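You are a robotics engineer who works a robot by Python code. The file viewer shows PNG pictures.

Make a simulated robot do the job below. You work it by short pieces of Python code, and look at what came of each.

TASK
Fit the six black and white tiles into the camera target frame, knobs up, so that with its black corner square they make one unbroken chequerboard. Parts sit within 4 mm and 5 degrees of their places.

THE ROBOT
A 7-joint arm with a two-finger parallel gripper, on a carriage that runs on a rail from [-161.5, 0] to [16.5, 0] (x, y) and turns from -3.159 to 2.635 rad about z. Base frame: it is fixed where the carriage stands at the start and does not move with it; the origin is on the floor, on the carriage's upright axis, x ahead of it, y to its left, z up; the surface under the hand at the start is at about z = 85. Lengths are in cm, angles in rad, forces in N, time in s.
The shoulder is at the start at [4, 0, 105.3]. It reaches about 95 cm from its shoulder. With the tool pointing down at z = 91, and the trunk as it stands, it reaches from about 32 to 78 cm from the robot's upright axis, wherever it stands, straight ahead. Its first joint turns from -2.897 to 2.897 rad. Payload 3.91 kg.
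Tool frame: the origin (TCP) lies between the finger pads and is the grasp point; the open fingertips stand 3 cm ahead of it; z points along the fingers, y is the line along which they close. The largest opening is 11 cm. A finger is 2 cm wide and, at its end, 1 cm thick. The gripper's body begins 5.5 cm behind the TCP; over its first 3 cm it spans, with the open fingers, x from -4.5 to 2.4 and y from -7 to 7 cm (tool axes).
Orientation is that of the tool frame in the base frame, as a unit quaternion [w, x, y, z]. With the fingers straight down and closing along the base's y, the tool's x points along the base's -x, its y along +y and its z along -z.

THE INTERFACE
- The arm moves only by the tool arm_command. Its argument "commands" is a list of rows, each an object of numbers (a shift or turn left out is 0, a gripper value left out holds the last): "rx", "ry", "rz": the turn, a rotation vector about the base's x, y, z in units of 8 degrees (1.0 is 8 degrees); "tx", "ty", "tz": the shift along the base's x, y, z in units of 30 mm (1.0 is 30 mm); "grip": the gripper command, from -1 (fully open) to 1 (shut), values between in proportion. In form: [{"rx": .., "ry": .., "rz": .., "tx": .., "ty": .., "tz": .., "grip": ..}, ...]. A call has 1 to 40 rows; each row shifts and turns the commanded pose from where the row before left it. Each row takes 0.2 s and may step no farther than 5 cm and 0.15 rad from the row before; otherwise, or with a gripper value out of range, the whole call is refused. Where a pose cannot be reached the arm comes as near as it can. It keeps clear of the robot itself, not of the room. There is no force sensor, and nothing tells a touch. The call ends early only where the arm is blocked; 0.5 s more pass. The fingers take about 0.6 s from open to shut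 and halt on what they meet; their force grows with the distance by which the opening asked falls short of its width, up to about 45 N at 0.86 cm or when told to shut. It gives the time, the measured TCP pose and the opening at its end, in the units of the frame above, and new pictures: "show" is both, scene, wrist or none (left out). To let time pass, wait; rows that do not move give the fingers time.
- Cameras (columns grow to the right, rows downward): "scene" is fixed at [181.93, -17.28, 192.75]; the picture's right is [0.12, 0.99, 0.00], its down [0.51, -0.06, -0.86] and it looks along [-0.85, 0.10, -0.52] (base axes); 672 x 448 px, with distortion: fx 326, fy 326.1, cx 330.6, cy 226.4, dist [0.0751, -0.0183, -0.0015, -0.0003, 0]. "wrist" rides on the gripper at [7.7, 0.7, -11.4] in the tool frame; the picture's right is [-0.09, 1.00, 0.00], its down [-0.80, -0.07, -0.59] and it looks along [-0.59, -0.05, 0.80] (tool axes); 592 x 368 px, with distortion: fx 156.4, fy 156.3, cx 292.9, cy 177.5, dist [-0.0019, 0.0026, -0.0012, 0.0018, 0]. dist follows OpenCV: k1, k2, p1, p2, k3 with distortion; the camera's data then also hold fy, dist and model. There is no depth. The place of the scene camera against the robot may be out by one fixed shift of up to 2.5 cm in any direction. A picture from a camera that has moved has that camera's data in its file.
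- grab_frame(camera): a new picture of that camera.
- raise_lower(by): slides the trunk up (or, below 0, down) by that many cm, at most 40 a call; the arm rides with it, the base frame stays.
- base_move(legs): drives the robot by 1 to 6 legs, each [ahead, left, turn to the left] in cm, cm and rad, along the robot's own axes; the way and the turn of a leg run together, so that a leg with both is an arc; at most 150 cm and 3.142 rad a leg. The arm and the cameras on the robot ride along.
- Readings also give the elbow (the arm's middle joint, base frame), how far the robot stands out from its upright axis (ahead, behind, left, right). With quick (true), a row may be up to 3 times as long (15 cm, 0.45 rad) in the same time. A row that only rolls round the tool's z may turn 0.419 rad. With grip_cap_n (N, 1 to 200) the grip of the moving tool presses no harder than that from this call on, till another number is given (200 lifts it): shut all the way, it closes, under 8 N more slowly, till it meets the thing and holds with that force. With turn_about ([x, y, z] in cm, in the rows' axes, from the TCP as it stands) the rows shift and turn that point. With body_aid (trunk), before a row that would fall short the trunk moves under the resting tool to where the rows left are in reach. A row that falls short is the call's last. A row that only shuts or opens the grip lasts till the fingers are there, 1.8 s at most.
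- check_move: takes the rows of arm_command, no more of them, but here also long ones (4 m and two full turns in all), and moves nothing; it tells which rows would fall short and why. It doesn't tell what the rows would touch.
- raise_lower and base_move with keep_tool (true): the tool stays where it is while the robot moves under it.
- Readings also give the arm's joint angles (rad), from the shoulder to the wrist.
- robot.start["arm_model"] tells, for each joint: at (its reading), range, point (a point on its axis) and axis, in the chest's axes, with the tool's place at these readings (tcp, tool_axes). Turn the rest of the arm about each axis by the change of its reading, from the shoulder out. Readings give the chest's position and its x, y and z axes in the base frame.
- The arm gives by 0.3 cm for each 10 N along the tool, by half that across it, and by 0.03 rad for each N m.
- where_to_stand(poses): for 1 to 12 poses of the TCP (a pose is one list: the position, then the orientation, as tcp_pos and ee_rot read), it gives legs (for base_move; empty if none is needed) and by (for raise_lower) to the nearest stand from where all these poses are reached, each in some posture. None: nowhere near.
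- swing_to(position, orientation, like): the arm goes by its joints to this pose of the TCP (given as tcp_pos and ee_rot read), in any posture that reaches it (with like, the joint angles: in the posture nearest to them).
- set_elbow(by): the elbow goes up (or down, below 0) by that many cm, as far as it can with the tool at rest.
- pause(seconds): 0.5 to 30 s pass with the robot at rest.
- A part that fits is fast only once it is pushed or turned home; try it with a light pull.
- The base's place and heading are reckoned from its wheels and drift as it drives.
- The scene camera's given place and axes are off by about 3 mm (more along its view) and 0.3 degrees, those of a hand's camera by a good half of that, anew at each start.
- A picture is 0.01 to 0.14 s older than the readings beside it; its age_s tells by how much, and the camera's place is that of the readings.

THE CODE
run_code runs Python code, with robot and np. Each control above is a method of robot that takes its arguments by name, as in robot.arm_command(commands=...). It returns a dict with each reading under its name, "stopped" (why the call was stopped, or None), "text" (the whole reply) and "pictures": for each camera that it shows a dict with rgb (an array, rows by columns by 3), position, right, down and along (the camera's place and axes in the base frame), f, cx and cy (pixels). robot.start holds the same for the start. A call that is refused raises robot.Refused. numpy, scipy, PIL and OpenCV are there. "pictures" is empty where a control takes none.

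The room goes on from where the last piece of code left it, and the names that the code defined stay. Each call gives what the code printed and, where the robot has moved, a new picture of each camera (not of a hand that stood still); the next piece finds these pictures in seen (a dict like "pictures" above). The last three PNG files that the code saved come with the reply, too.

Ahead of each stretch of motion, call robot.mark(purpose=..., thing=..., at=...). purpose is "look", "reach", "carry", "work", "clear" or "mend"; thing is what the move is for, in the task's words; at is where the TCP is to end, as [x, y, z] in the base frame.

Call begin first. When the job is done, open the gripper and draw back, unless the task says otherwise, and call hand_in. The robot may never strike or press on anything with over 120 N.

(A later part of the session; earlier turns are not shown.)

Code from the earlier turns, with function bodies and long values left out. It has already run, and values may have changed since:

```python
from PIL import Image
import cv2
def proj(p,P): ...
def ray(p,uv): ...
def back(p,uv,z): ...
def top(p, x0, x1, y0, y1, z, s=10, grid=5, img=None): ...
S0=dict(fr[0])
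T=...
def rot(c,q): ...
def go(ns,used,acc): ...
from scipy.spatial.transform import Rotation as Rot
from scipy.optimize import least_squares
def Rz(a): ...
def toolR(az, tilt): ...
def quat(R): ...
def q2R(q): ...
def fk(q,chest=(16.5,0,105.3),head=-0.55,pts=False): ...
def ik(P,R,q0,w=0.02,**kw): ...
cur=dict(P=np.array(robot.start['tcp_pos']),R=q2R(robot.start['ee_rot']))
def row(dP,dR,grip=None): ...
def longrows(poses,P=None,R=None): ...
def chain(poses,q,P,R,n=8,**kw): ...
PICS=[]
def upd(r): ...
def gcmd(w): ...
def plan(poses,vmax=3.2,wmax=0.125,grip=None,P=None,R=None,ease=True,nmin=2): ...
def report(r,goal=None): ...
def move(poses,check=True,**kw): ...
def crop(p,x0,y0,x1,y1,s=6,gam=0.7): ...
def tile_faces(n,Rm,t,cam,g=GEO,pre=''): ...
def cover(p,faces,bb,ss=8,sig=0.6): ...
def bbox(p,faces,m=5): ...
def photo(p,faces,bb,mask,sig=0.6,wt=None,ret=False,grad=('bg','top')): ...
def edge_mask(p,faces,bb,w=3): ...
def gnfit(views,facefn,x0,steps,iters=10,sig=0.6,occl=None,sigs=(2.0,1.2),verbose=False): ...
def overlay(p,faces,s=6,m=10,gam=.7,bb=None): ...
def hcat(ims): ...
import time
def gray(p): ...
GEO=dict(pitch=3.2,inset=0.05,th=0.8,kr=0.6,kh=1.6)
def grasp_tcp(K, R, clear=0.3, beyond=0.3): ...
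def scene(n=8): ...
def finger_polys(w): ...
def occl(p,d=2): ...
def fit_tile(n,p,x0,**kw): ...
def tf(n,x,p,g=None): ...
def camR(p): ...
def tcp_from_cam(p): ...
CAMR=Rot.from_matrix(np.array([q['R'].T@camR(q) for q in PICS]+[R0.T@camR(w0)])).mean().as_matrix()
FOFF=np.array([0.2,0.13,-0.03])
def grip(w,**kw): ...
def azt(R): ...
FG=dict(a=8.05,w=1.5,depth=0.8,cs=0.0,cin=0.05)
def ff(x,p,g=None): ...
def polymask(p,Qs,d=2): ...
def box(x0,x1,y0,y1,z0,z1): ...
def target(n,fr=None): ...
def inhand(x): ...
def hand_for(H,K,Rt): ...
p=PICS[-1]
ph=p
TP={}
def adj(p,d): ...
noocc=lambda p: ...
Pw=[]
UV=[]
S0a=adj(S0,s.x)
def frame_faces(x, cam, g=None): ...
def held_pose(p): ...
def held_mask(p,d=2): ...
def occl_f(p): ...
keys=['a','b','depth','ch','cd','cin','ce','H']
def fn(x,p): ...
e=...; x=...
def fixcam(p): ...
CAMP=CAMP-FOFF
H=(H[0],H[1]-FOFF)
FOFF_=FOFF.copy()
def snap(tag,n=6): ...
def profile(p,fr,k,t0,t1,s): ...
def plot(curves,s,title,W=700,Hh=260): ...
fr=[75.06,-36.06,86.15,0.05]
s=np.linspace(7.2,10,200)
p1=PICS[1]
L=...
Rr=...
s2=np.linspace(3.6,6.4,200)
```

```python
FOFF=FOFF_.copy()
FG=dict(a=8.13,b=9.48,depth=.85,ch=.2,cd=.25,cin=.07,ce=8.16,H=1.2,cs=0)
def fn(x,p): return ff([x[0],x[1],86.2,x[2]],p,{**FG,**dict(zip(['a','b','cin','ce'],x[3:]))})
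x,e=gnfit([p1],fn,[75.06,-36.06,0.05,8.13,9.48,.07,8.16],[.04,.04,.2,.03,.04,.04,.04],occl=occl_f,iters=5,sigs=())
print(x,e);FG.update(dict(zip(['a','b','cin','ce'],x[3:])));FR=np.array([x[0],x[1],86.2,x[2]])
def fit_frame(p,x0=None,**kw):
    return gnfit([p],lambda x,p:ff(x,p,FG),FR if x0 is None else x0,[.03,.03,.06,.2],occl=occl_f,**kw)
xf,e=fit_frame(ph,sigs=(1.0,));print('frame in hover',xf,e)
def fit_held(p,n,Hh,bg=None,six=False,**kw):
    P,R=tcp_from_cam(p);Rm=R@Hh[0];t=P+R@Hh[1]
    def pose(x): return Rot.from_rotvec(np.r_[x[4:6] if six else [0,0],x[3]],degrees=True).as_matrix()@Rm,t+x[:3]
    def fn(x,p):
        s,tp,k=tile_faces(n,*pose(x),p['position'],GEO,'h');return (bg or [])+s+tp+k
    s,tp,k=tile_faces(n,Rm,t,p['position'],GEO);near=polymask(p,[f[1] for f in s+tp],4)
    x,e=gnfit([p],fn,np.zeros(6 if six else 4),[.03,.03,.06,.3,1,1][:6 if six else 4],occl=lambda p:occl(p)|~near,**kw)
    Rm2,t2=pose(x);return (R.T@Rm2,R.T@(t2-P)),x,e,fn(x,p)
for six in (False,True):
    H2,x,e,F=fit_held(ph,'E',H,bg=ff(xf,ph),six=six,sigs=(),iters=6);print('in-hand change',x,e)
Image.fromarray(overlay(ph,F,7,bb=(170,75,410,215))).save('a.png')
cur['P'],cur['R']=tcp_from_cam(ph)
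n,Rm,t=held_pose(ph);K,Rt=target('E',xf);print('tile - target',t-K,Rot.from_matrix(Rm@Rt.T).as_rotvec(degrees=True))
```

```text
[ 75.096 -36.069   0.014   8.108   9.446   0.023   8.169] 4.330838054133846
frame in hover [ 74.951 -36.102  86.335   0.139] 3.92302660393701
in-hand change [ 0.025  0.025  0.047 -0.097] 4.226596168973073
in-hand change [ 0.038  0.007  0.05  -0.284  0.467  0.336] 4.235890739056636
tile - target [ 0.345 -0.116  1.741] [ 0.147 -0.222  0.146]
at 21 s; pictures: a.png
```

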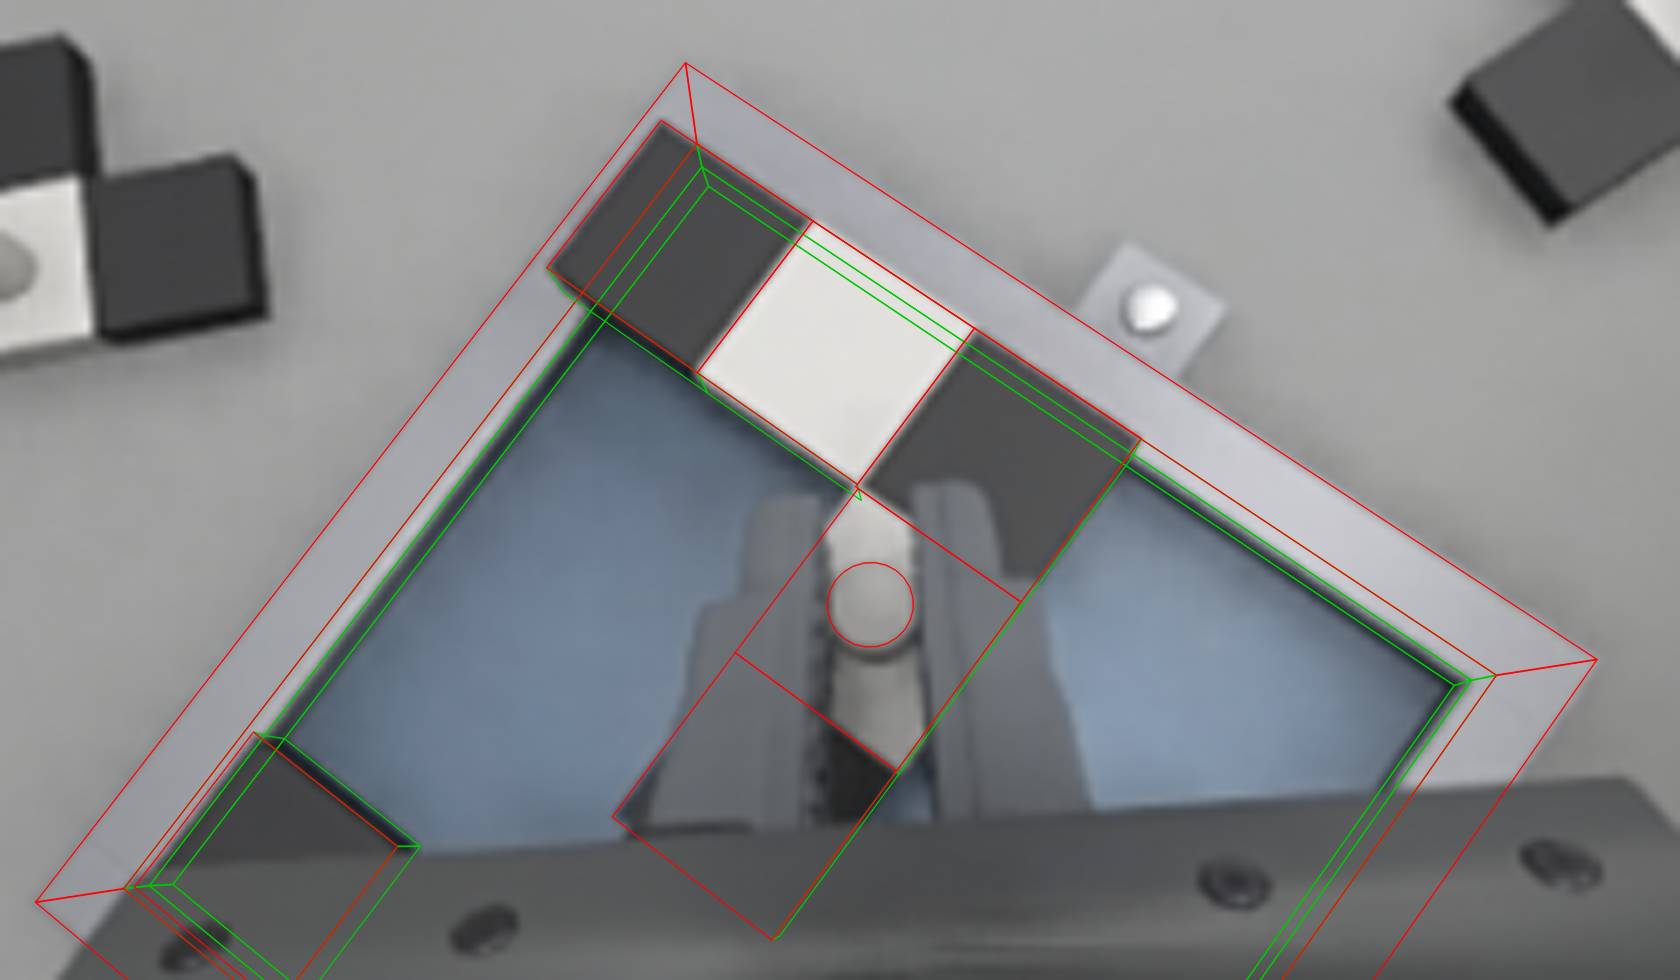

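```python
def step(dP,yaw=0,about=None,n=None,rv=None,**kw):
    """small relative move; the turn is about the point 'about' (world)"""
    dR=Rz(yaw) if rv is None else Rot.from_rotvec(rv,degrees=True).as_matrix()
    a=cur['P'] if about is None else np.array(about)
    P=a+dR@(cur['P']-a)+np.array(dP);return move([(P,dR@cur['R'])],**kw)
def measure(n,tag,placed=(),show=True,six=False,p=None):
    global H
    p=p or snap(tag);p['held']=(n,H)
    xf,e=fit_frame(p,sigs=(1.0,))
    H2,x,e2,F=fit_held(p,n,H,bg=ff(xf,p),six=six,sigs=(),iters=6)
    _,Rm,t=held_pose(p);K,Rt=target(n,xf)
    d=t+x[:3]-K;yaw=Rot.from_matrix(Rm@Rt.T).as_rotvec(degrees=True)
    print('frame',xf,round(e,2),'in-hand change',x,round(e2,2));print('tile - target',d,'rot',yaw,'yaw incl. change',round(yaw[2]+x[3],2))
    if show: Image.fromarray(overlay(p,F,7,bb=(175,60,415,215))).save('a.png')
    return d,yaw[2]+x[3],t
robot.mark(purpose='carry',thing='V-shaped tile',at=list(cur['P']+[-0.43,0.04,-1.8]))
r=step([-0.43,0.04,-0.75],yaw=-0.05,about=t,nmin=3)
d,yw,t=measure('E','Erim')
```

```text
t 21.7 P [72.48, -35.45, 90.44] grip 1.15 q [-0.068, 1.054, 0.262, 1.086, -0.843, 1.541, -0.761] chest z 105.11 stopped None
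 err [-0.046  0.002 -0.019] [-0.044 -0.059  0.049]
frame [ 74.996 -36.073  86.413   0.037] 4.07 in-hand change [0.017 0.028 0.042 0.026] 4.17
tile - target [-0.092 -0.109  1.059] rot [ 0.199 -0.317  0.304] yaw incl. change 0.33
at 22 s; pictures: scene, wrist, a.png
```

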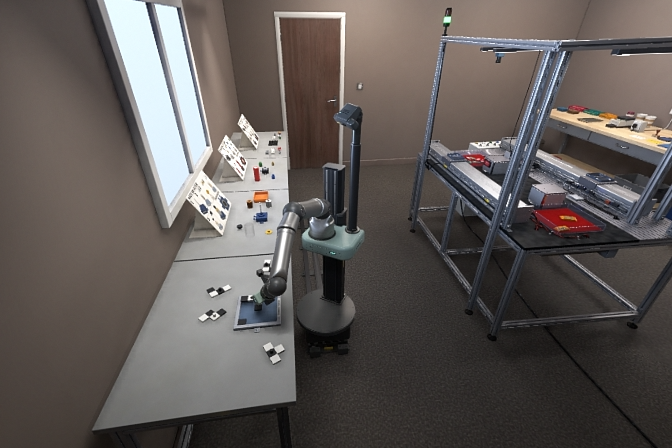

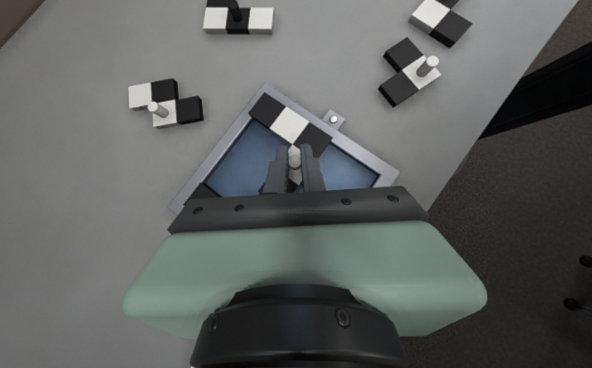

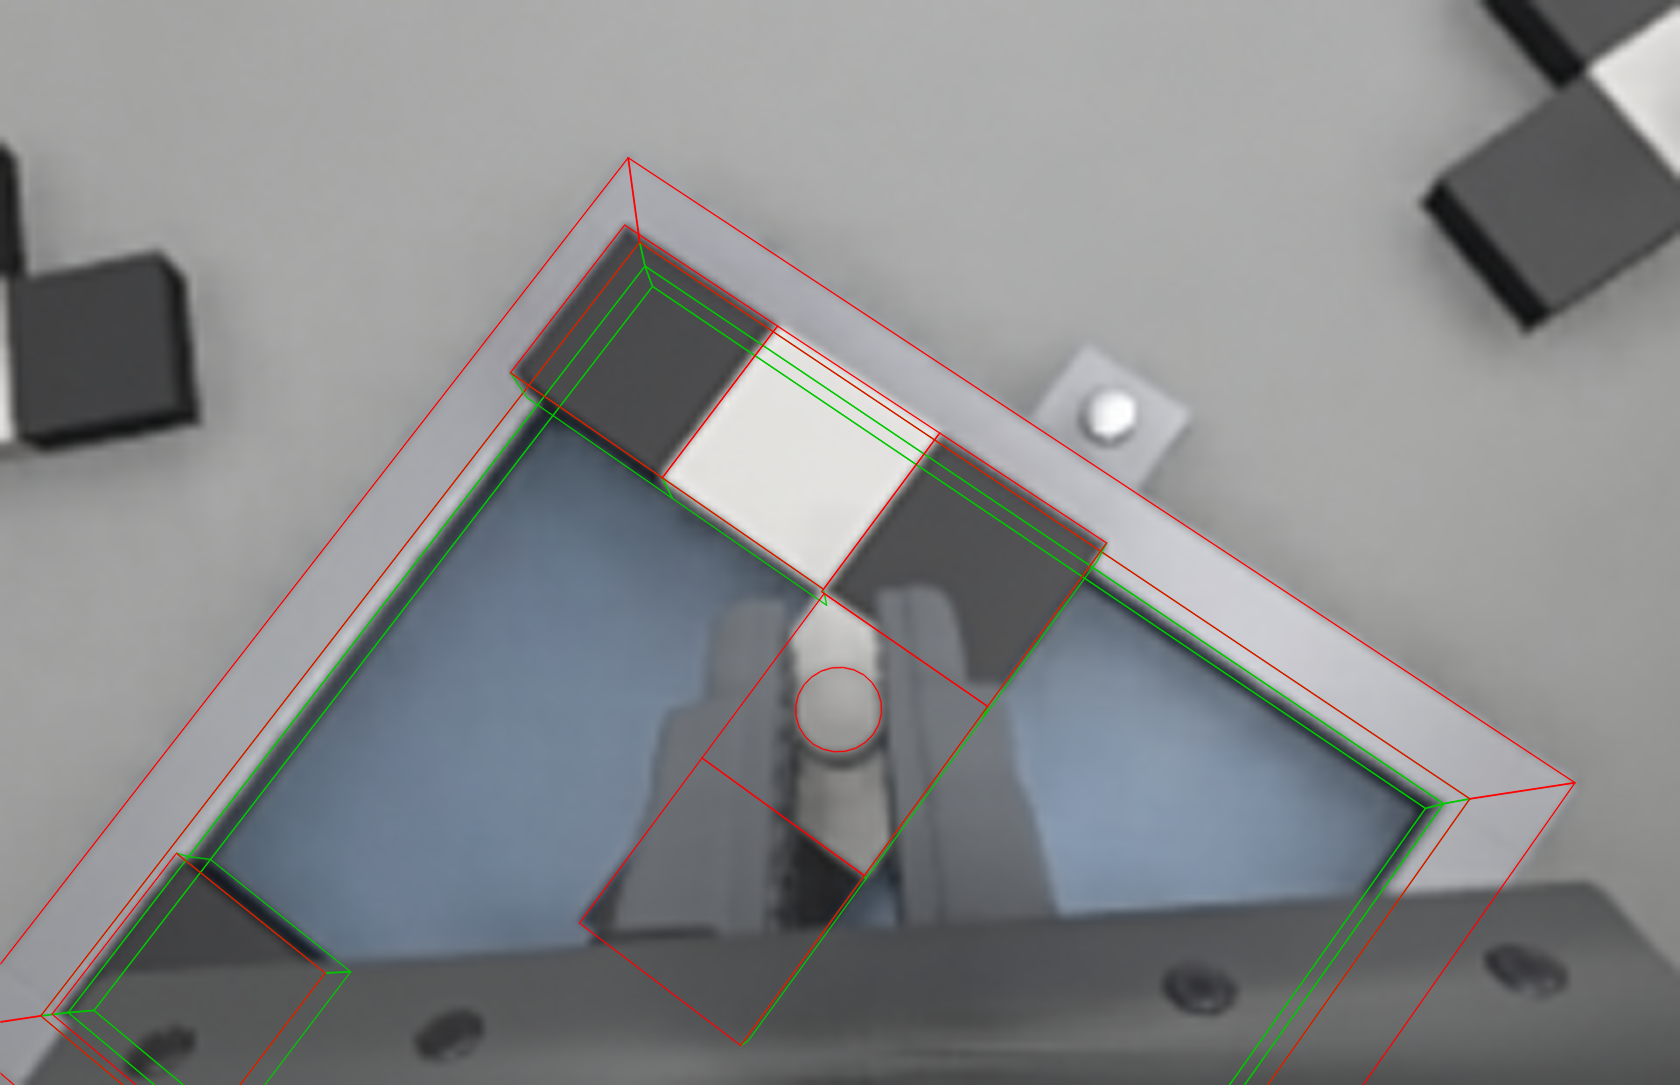

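```python
r=step([0.03,0.05,-1.15],yaw=-0.25,about=t,vmax=0.5)
d,yw,t=measure('E','Edown')
```

```text
t 22.7 P [72.54, -35.34, 89.46] grip 1.15 q [-0.073, 1.072, 0.258, 1.079, -0.841, 1.531, -0.745] chest z 105.12 stopped None
 err [-0.033  0.093  0.045] [-0.152 -0.301 -0.252]
frame [ 75.121 -36.038  86.336   0.127] 4.1 in-hand change [ 0.034  0.028  0.352 -0.115] 4.57
tile - target [ 0.067 -0.001  0.408] rot [ 0.08  -0.739 -0.154] yaw incl. change -0.27
at 23 s; pictures: scene, wrist, a.png
```

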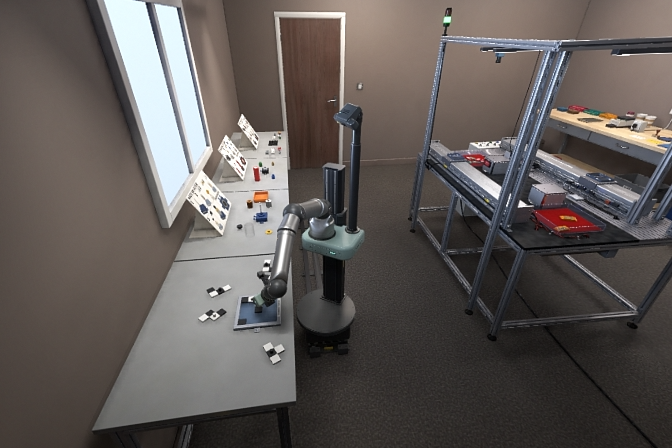

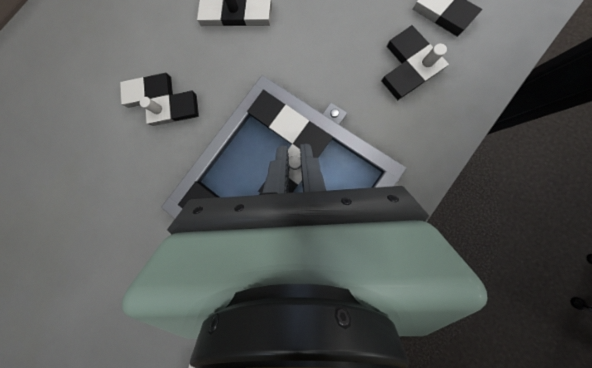

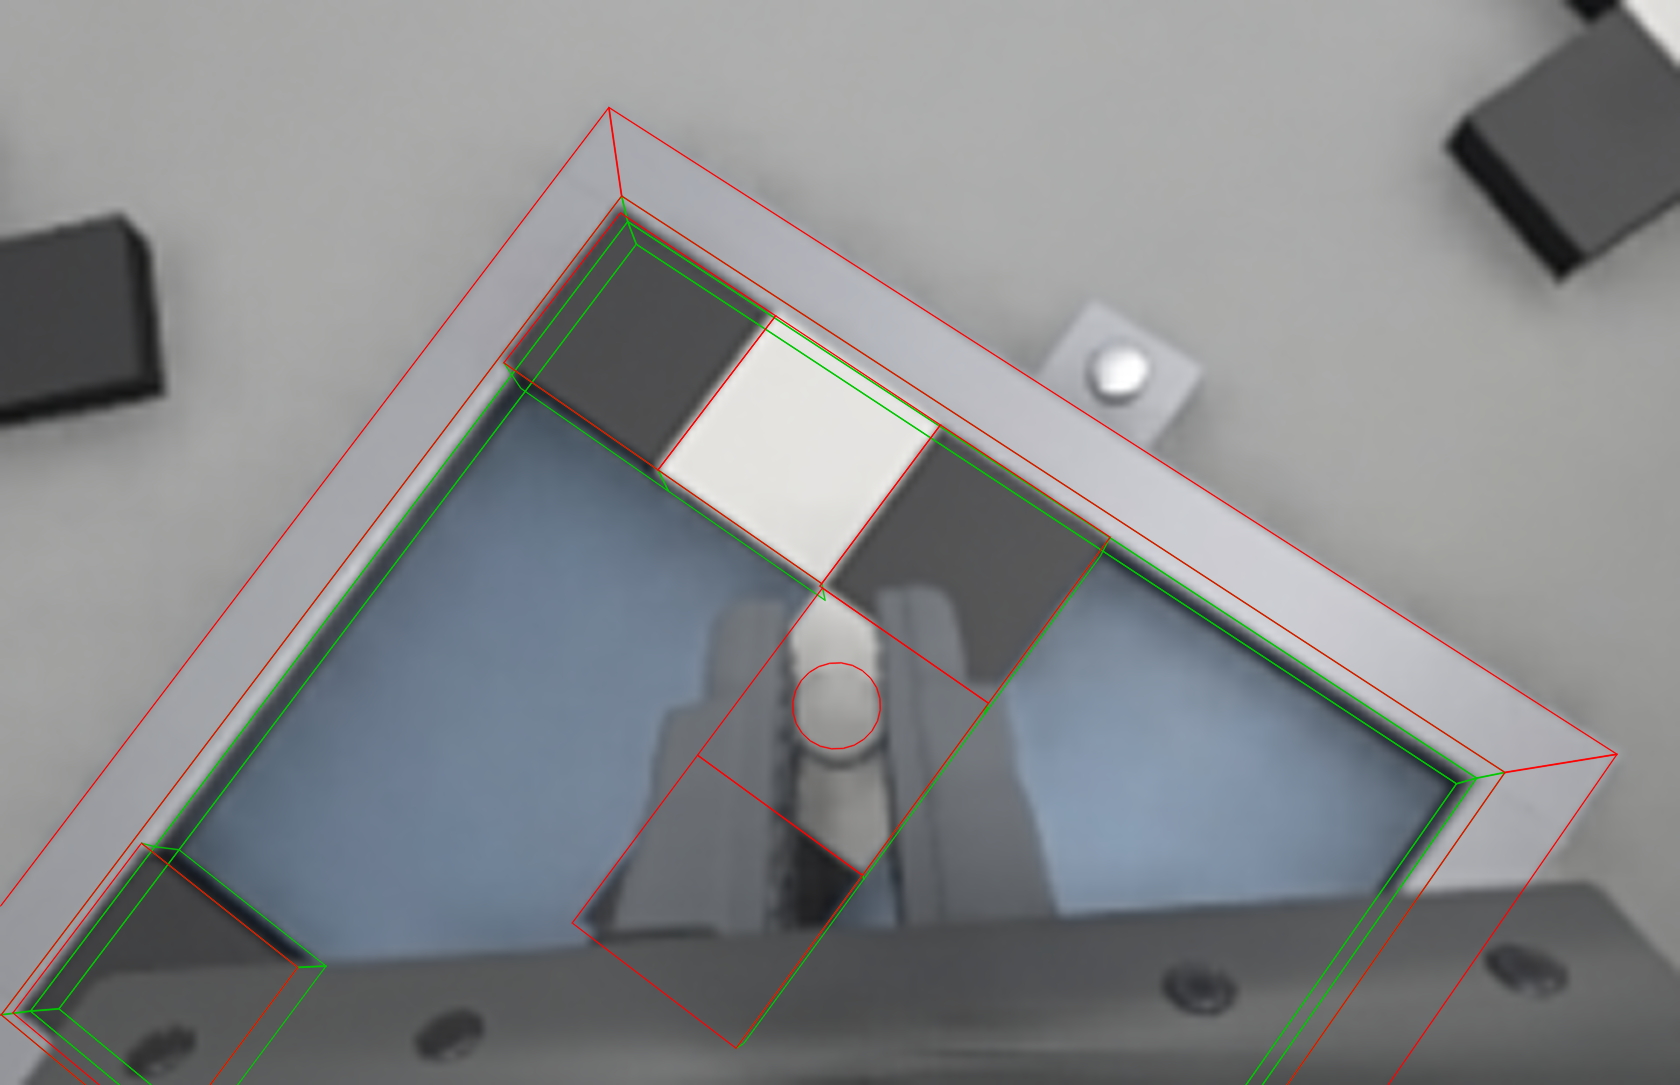

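```python
pd=PICS[-1];pr=PICS[-2]
for p in (pr,pd):
    xf,e=fit_frame(p,sigs=(1.0,))
    H2,x,e2,F=fit_held(p,'E',H,bg=ff(xf,p),six=True,sigs=(),iters=12);print(p['tag'],x,e2)
    P,R=tcp_from_cam(p);Rm=R@H2[0];t=P+R@H2[1]
    cor=np.array([[-1.55,4.75,-.8],[1.55,4.75,-.8],[-1.55,-4.75,-.8],[7.95,-4.75,-.8],[7.95,-1.65,-.8]])
    print((cor@Rm.T+t-xf[:3])@Rz(xf[3]))
Image.fromarray(np.vstack([crop(q,215,70,375,200,7,.8) for q in (pr,pd)])).save('a.png')
```

```text
Erim [ 0.028  0.027  0.084 -0.092  0.354 -0.143] 4.136678340644662
[[ 1.469  1.465  0.355]
 [ 1.48  -1.634  0.325]
 [-8.031  1.431  0.278]
 [-7.995 -8.069  0.186]
 [-4.896 -8.057  0.211]]
Edown [ 0.026  0.006  0.167 -0.213 -1.474  1.363] 4.475253704680733
[[ 1.608  1.477 -0.667]
 [ 1.589 -1.622 -0.591]
 [-7.891  1.538 -0.564]
 [-7.949 -7.959 -0.332]
 [-4.849 -7.979 -0.366]]
at 23 s; pictures: a.png
```

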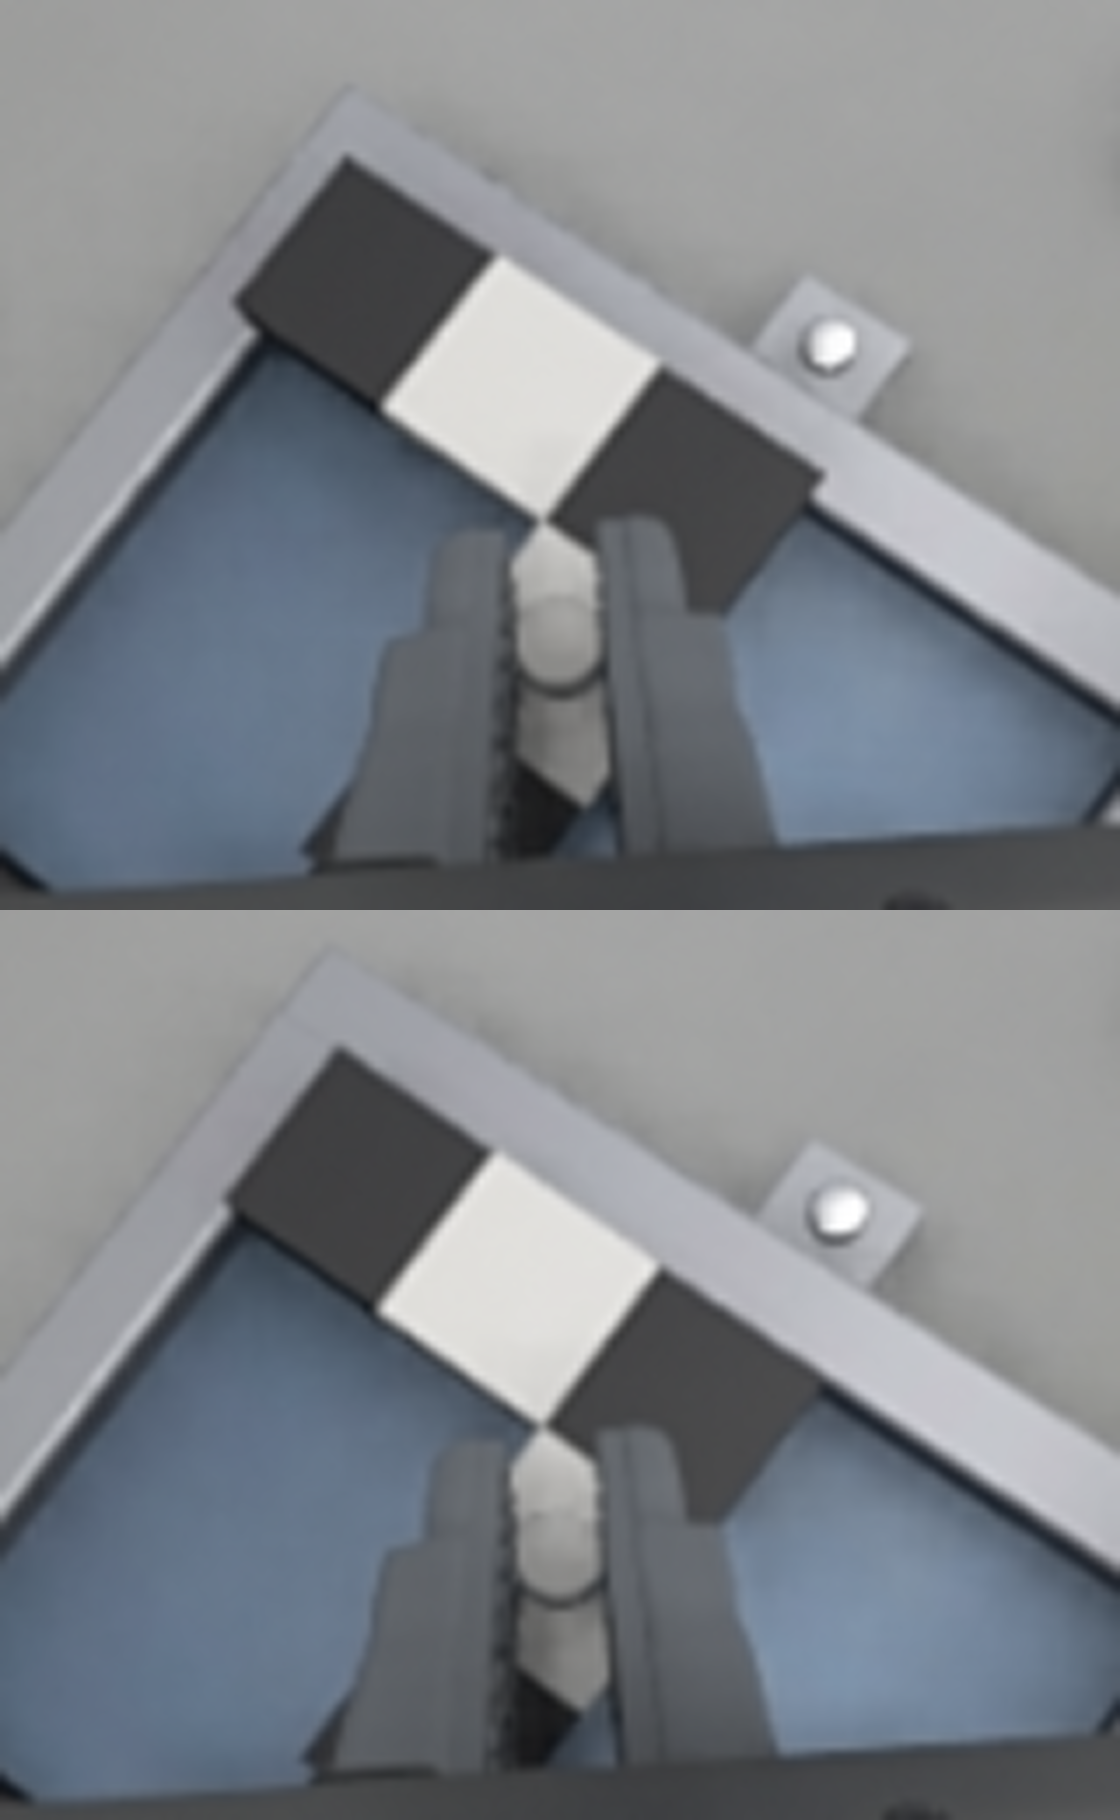

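```python
for p in [q for q in PICS if q['tag'] in('Eat','Egrip')]:
    H2,x,e2,F=fit_held(p,'E',H,six=True,sigs=(),iters=12);print(p['tag'],x,e2)
# direct image motion of the tile's corners between flat, rim and down
def corner(p,uv,w=3):
    g=gray(p).astype(np.float32);c=np.array([[uv]],np.float32)
    return cv2.cornerSubPix(g,c,(w,w),(-1,-1),(3,50,.001))[0,0]
pg=[q for q in PICS if q['tag']=='Egrip'][0]
n,Rm,t=held_pose(pr)
for nme,c in [('far outer',[7.95,-4.75,0]),('far inner',[7.95,-1.65,0]),('w outer',[4.8,-4.75,0]),('w inner',[4.8,-1.65,0]),('w outer2',[1.6,-4.75,0]),('saddle',[1.6,-1.6,0]),('elbow',[-1.55,-4.75,0])]:
    uv=proj(pr,Rm@c+t);print(nme,[corner(q,uv)-uv for q in (pg,ph,pr,pd)])
for q in (ph,pr,pd):
    print(q['tag'],q['position'],[fit_tile(n,q,TP[n]+[0.15,0,-.1,0],sigs=(1.,))[0] for n in 'BD'])
```

```text
Eat [ 0.473 -0.16  -0.993 -1.312 10.804  5.808] 5.232979914363783
Eat [ 0.025  0.021 -0.119 -0.012 -1.052 -0.538] 3.8846273607282362
Egrip [-0.012  0.024  0.072 -0.078 -0.196  0.519] 3.617117700772034
far outer [array([-0.183, -0.162]), array([ 0.105, -0.254]), array([ 0.29 , -0.228]), array([-0.,  0.])]
far inner [array([-0.424,  0.108]), array([-0.09 , -0.116]), array([-0.075, -0.076]), array([-0.331,  0.046])]
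w outer [array([0.025, 0.056]), array([0.311, 0.143]), array([0.311, 0.146]), array([-0.211, -1.678])]
w inner [array([ 0.142, -0.033]), array([ 0.269, -0.012]), array([ 0.296, -0.057]), array([-0.34 , -1.086])]
w outer2 [array([ 0.028, -0.105]), array([0.002, 0.195]), array([0.024, 0.204]), array([-0.08 , -0.844])]
saddle [array([ 0.062, -0.352]), array([ 0.164, -0.307]), array([ 0.173, -0.305]), array([ 0.082, -0.775])]
elbow [array([ 0.159, -0.17 ]), array([-0.393,  2.434]), array([-0.176,  0.872]), array([-0.,  0.])]
Ehover [ 74.29  -33.618 104.662] [array([ 53.731, -30.953,  85.8  , -19.669]), array([ 76.084, -54.451,  85.659, -44.185])]
Erim [ 73.851 -33.618 104.022] [array([ 53.811, -30.882,  85.901, -19.615]), array([ 76.11 , -54.418,  85.745, -44.187])]
Edown [ 74.012 -33.459 102.994] [array([ 53.821, -30.878,  85.725, -19.553]), array([ 76.262, -54.382,  85.656, -44.141])]
at 23 s; pictures: none, as the robot has not moved
```

```python
robot.mark(purpose='clear',thing='V-shaped tile',at=list(cur['P']))
r=grip(3.6)
p=snap('Erel');p['held']=('E',H)
xf,e=fit_frame(p,sigs=(1.0,));print(xf)
H2,x,e2,F=fit_held(p,'E',H,bg=ff(xf,p),six=True,sigs=(),iters=12);print(p['tag'],x,e2)
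P,R=tcp_from_cam(p);Rm=R@H2[0];t=P+R@H2[1];print((cor@Rm.T+t-xf[:3])@Rz(xf[3]),p['position'])
Image.fromarray(np.vstack([crop(q,175,70,405,200,7,.8) for q in (pd,p)])).save('a.png')
```

```text
t 23.3 P [72.51, -35.38, 89.24] grip 3.54 q [-0.072, 1.075, 0.258, 1.075, -0.841, 1.534, -0.749] chest z 105.11 stopped None
[ 75.032 -35.989  86.254   0.119]
Erel [0.011 0.135 0.023 0.125 0.306 0.599] 4.368128053062645
[[ 1.537  1.597 -0.853]
 [ 1.534 -1.503 -0.88 ]
 [-7.963  1.606 -0.834]
 [-7.973 -7.893 -0.918]
 [-4.873 -7.896 -0.924]] [ 73.941 -33.509 102.773]
at 23 s; pictures: scene, wrist, a.png
```

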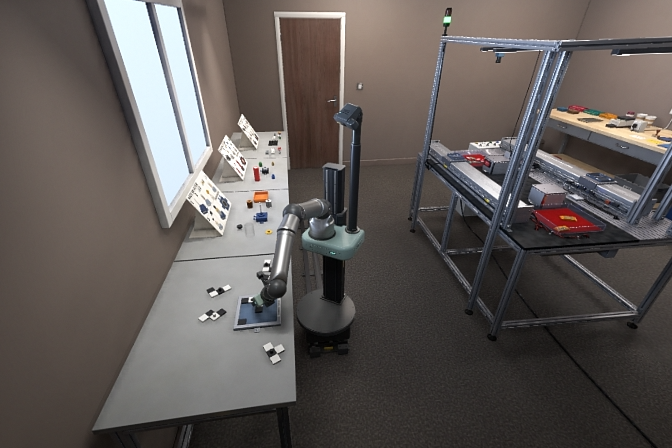

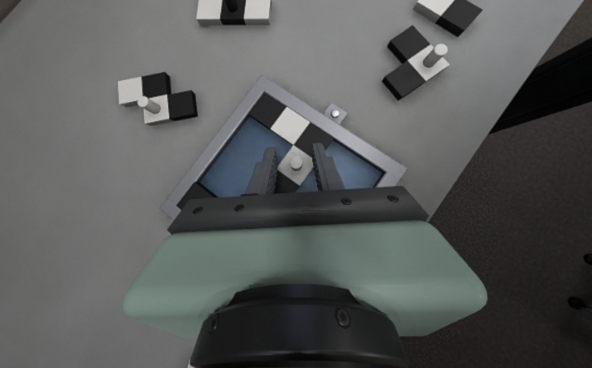

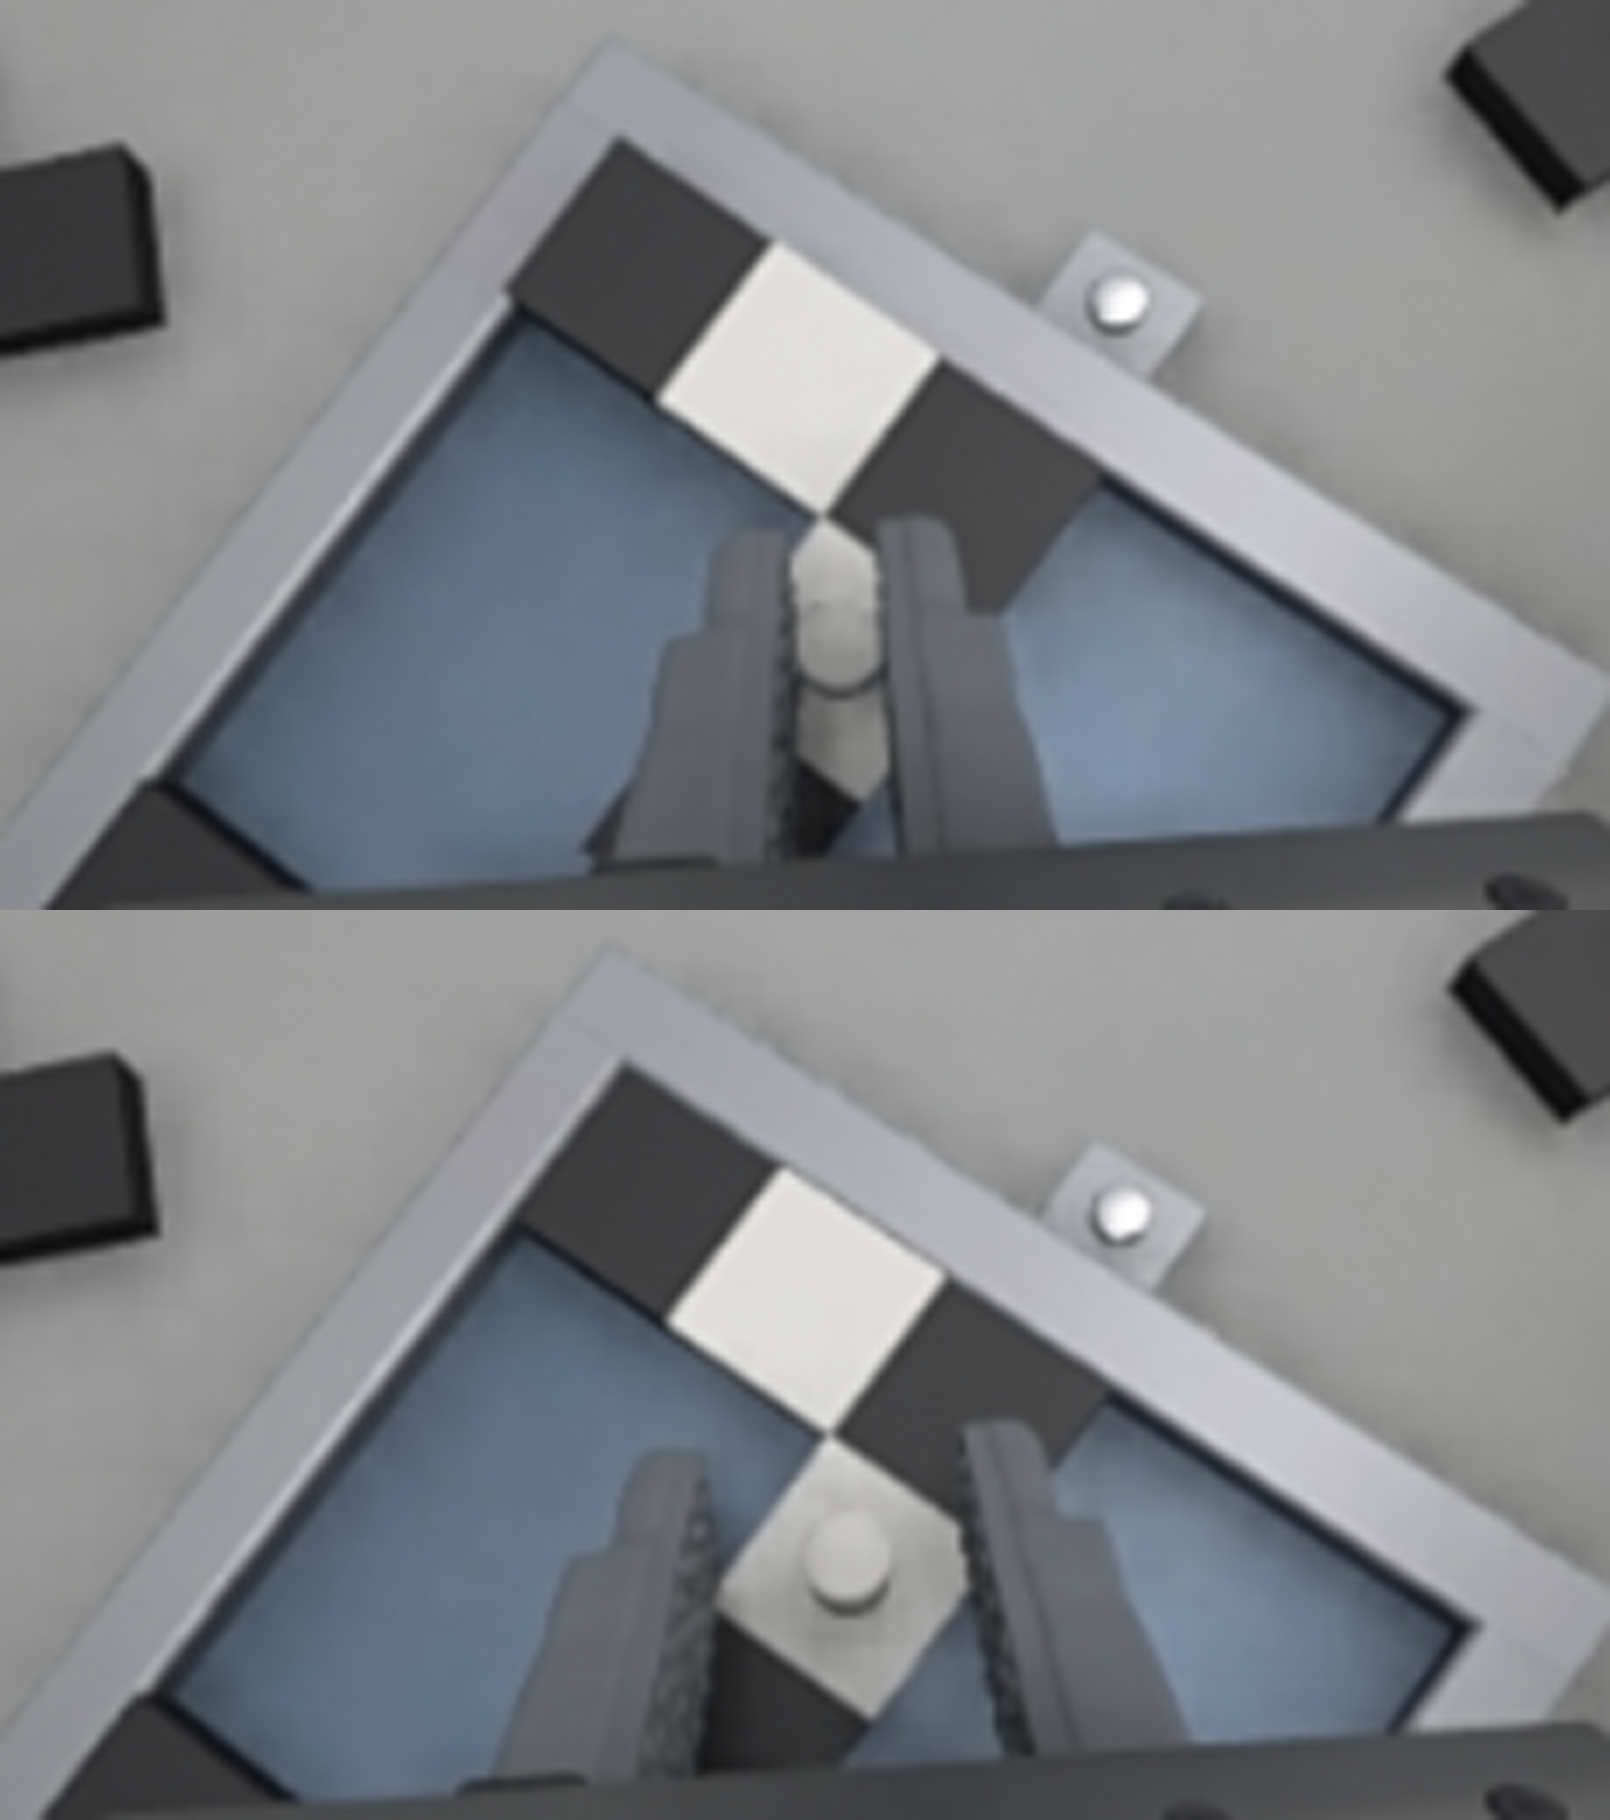

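```python
PICS[-1]['held']=None;pErel=PICS[-1]
TP['C']=np.array([60.04,-54.7,85.72,-58.1]);TP['D']=np.array([76.15,-54.42,85.72,-44.2]);TP['B']=np.array([53.75,-30.9,85.75,-19.6]);TP['A']=np.array([42.9,-33.9,85.72,-5.0]);TP['F']=np.array([98.05,-29.85,85.72,26.3])
R=toolR(165,0);G=grasp_tcp(TP['C'][:3],R,clear=.25)
P0,R0_=cur['P'],cur['R']
robot.mark(purpose='clear',thing='V-shaped tile',at=list(P0+[0,0,4]))
robot.mark(purpose='reach',thing='L-shaped tile',at=list(G))
r=move([(P0+[0,0,3.2],R0_),((P0+G)/2+[0,0,6],toolR(190,19)),(G+[0,0,3.5],R)],vmax=2.8)
p=snap('Cpre');x,e=fit_tile('C',p,TP['C']);print(x,e);TP['C']=x
S2=scene(12)
Image.fromarray(crop(p,330,60,520,240,7,.8)).save('a.png');Image.fromarray(crop(S2,225,285,295,340,16,.8)).save('b.png')
```

```text
t 26.4 P [59.78, -54.74, 92.44] grip 3.57 q [0.546, 0.925, 0.358, 1.147, -0.311, 1.126, -0.494] chest z 105.15 stopped None
 err [-0.26 -0.04 -0.03] [0.356 0.069 0.053]
[ 60.005 -54.652  85.629 -58.061] 4.16551303070752
at 26 s; pictures: scene, wrist, a.png, b.png
```

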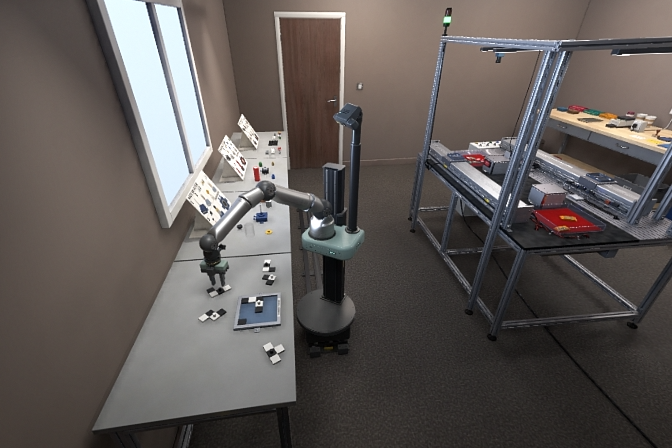

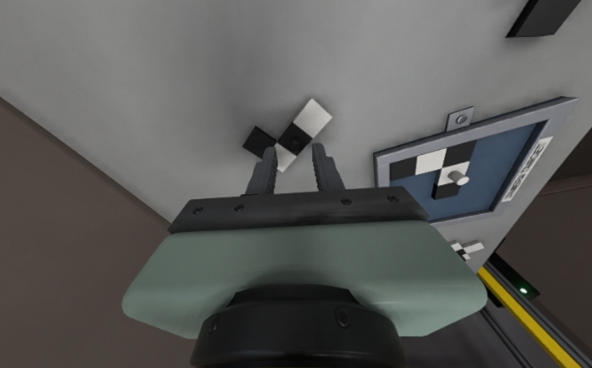

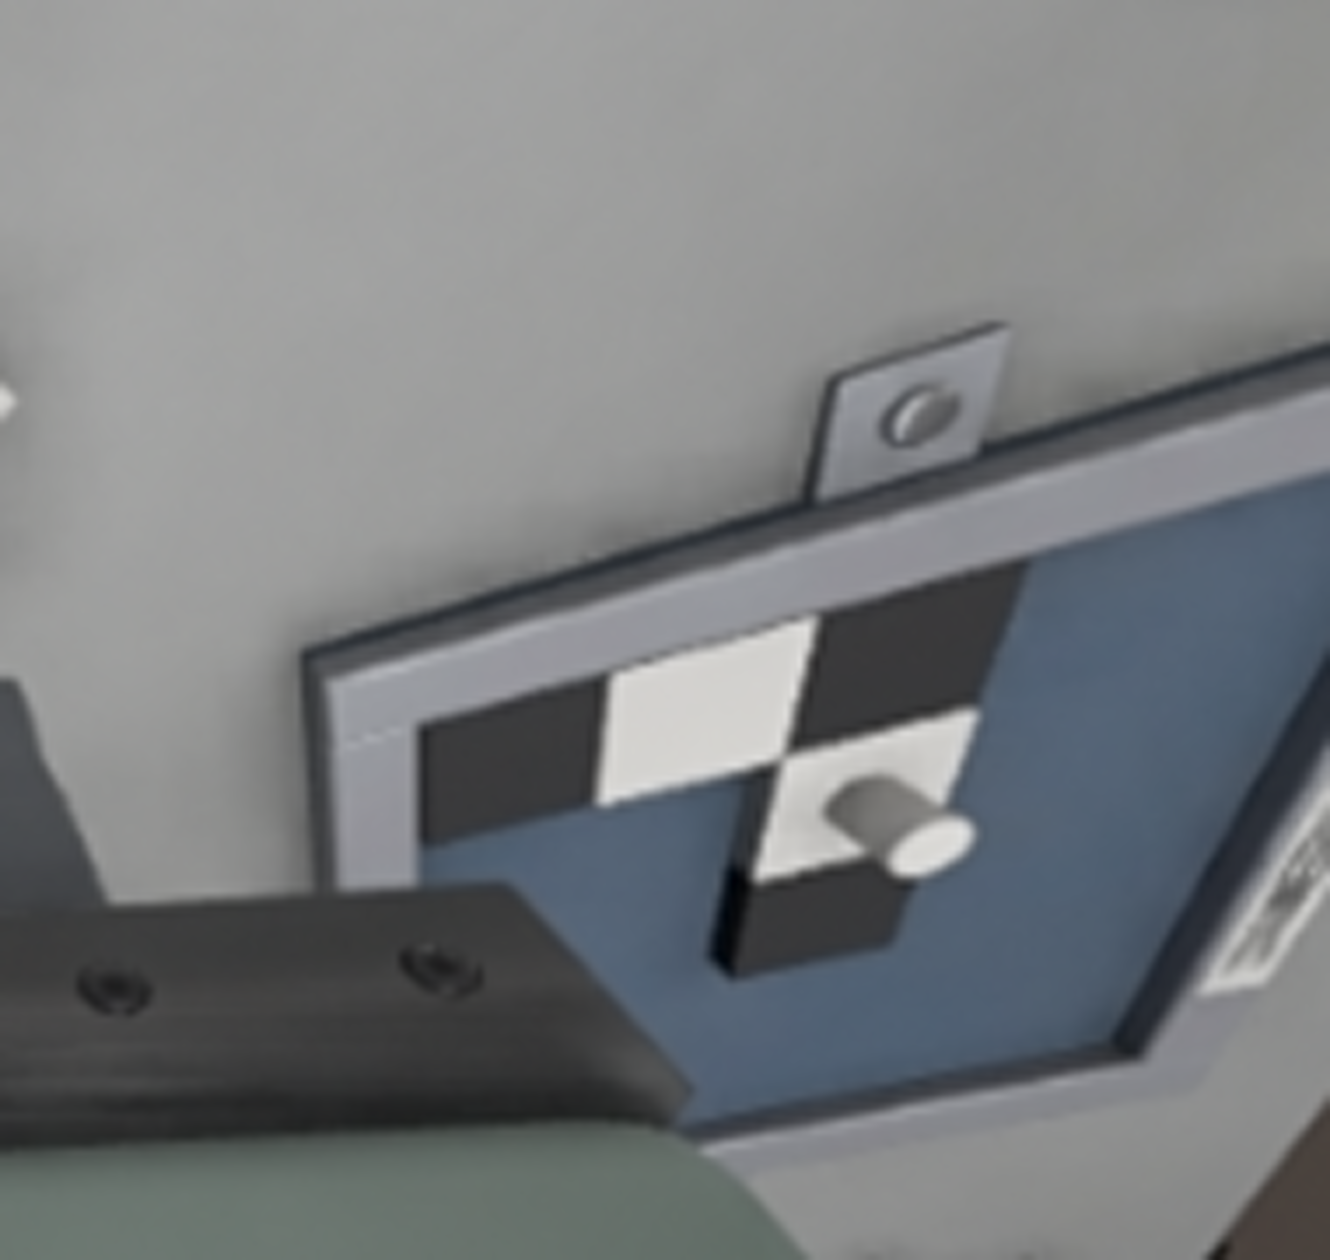

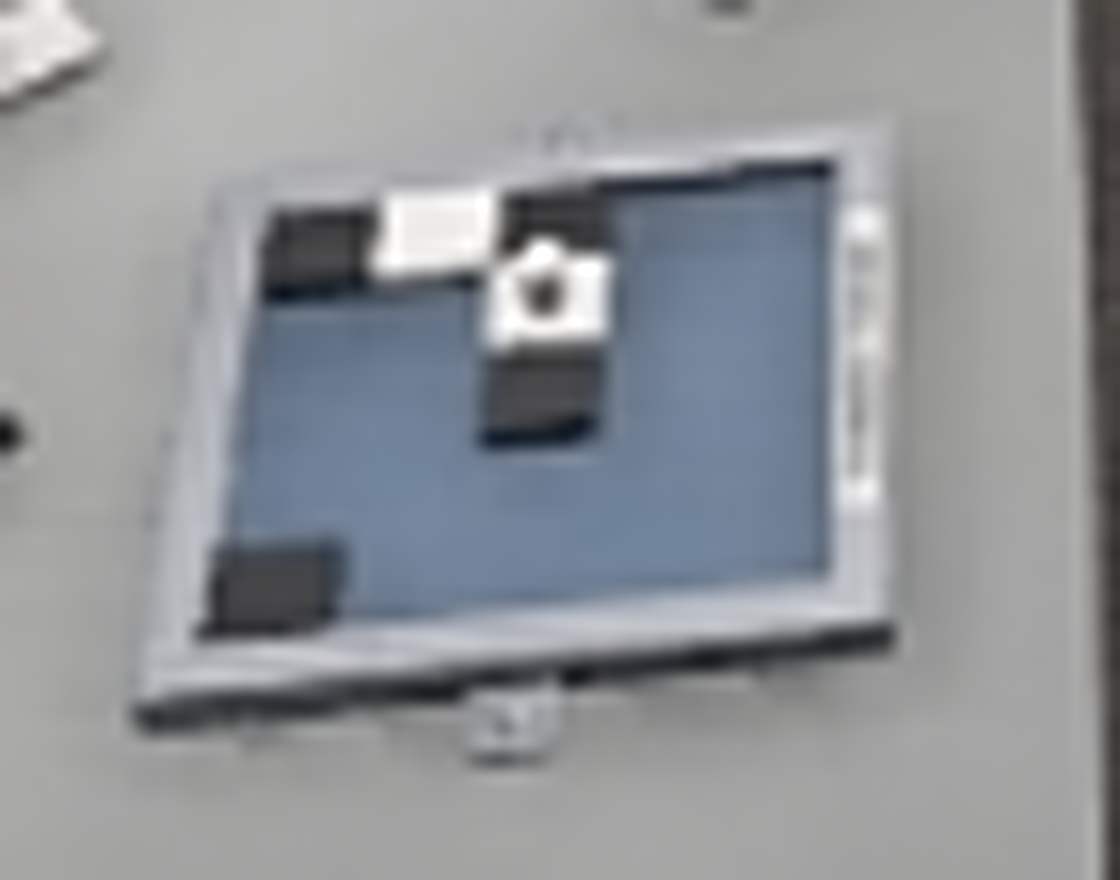

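```python
pC=PICS[-1]
def scene_faces(p,fr,placed,g=None,geo=None,tilt=(0,0)):
    """placed: name -> (dx,dy,dz,dyaw) from the nominal place, in frame axes"""
    low,mid,tops=frame_faces(fr,p['position'],g or FG);S=[];Tp=[];Kn=[]
    for n,d in placed.items():
        K,Rt=target(n,fr);s,t,k=tile_faces(n,Rz(d[3])@Rt,K+Rz(fr[3])@np.array(d[:3]),p['position'],geo or GEO,n)
        S+=s;Tp+=t;Kn.append(k)
    S.sort(key=lambda f:-np.linalg.norm(f[1].mean(0)-p['position']));Kn.sort(key=lambda k:-np.linalg.norm(k[-1][1].mean(0)-p['position']))
    F=low+S+mid+tops+Tp+sum(Kn,[])
    if tilt[0] or tilt[1]:
        Rr=Rot.from_rotvec([tilt[0],tilt[1],0],degrees=True).as_matrix();c=np.array(fr[:3]);F=[(n,(Q-c)@Rr.T+c) for n,Q in F]
    return F
def occl_f(p):
    return occl(p)|held_mask(p)|polymask(p,[box(63.3,65.6,-37.4,-34.7,85,85.5),box(84.6,86.8,-37.4,-34.7,85,85.5),box(69.2,81,-27.8,-26.3,86.2,86.2)],1)
def joint(views,fn,xs,ss,xv,sv,iters=4,sig=.6,prior=None):
    xs=np.array(xs,float);xv=np.array(xv,float);ss=np.array(ss);sv=np.array(sv);ns=len(xs);nv=len(sv)
    for it in range(iters):
        A=np.zeros((ns+nv*len(views),)*2);b=np.zeros(len(A));es=[]
        for vi,p in enumerate(views):
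            x=np.r_[xs,xv[vi]];st=np.r_[ss,sv];f=lambda x:fn(x[:ns],x[ns:],p)
            F=f(x);bb=bbox(p,F,7);m=edge_mask(p,F,bb,3)&~occl_f(p)[bb[1]:bb[3],bb[0]:bb[2]]
            r0=photo(p,F,bb,m,sig);wt=1/np.sqrt(1+(r0/6)**2);r0=photo(p,F,bb,m,sig,wt);J=[]
            for k in range(len(x)):
                d=np.zeros(len(x));d[k]=st[k];J.append((photo(p,f(x+d),bb,m,sig,wt)-photo(p,f(x-d),bb,m,sig,wt))/2)
            J=np.stack(J,1)*wt[:,None];idx=np.r_[np.arange(ns),ns+vi*nv+np.arange(nv)]
            A[np.ix_(idx,idx)]+=J.T@J;b[idx]+=J.T@(r0*wt);es.append((r0*wt).std())
        dx=-np.linalg.solve(A+30*np.eye(len(A)),b);dx=np.clip(dx,-5,5)
        xs+=dx[:ns]*ss;xv+=dx[ns:].reshape(-1,nv)*sv;print(it,xs,np.round(es,2))
    return xs,xv
keys=['a','b','depth','ch','cd','cin','ce','cs']
def fnj(xs,xv,p):
    g={**FG,**dict(zip(keys,xs[:8]))}
    return scene_faces(p,xv[:4],{} if p['tag']=='frame1' else {'E':xs[8:12]},g)
t0=time.time()
xf,e=gnfit([pC],lambda x,p:scene_faces(p,x,{'E':(0,.05,-.05,0)}),[75.05,-36.05,86.15,0.05],[.03,.03,.06,.2],occl=occl_f,iters=7,sigs=(1.5,.8));print(xf,e)
XS,XV=joint([p1,pErel,pC],fnj,[8.08,9.45,.8,.12,.12,.03,8.12,0,-.02,.05,-.05,0],[.03,.04,.08,.05,.06,.04,.04,.06,.03,.03,.05,.3],[[75.096,-36.069,86.2,0.014],[75.032,-35.989,86.254,0.119],xf],[.03,.03,.06,.2],iters=4)
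print(XV,time.time()-t0)
Image.fromarray(overlay(pC,fnj(XS,XV[2],pC),8,bb=(365,90,585,230))).save('a.png')
```

```text
[ 74.956 -35.994  86.358   0.446] 4.108710018466508
0 [ 8.089  9.482  0.901  0.086  0.07   0.051  8.138  0.043 -0.017  0.047 -0.003 -0.069] [3.62 3.43 3.3 ]
1 [ 8.097  9.502  0.925  0.067  0.04   0.065  8.182 -0.008 -0.02   0.053  0.023 -0.027] [3.57 3.34 3.05]
2 [ 8.103  9.515  0.937  0.061  0.025  0.076  8.221 -0.043 -0.023  0.056  0.036 -0.004] [3.58 3.32 2.98]
3 [ 8.1    9.513  0.94   0.069  0.022  0.074  8.22  -0.032 -0.02   0.06   0.04   0.015] [3.6  3.3  2.94]
[[ 75.109 -36.066  86.09    0.048]
 [ 75.037 -36.016  86.13   -0.003]
 [ 74.966 -36.033  86.29    0.203]] 99.62838363647461
at 26 s; pictures: a.png
```

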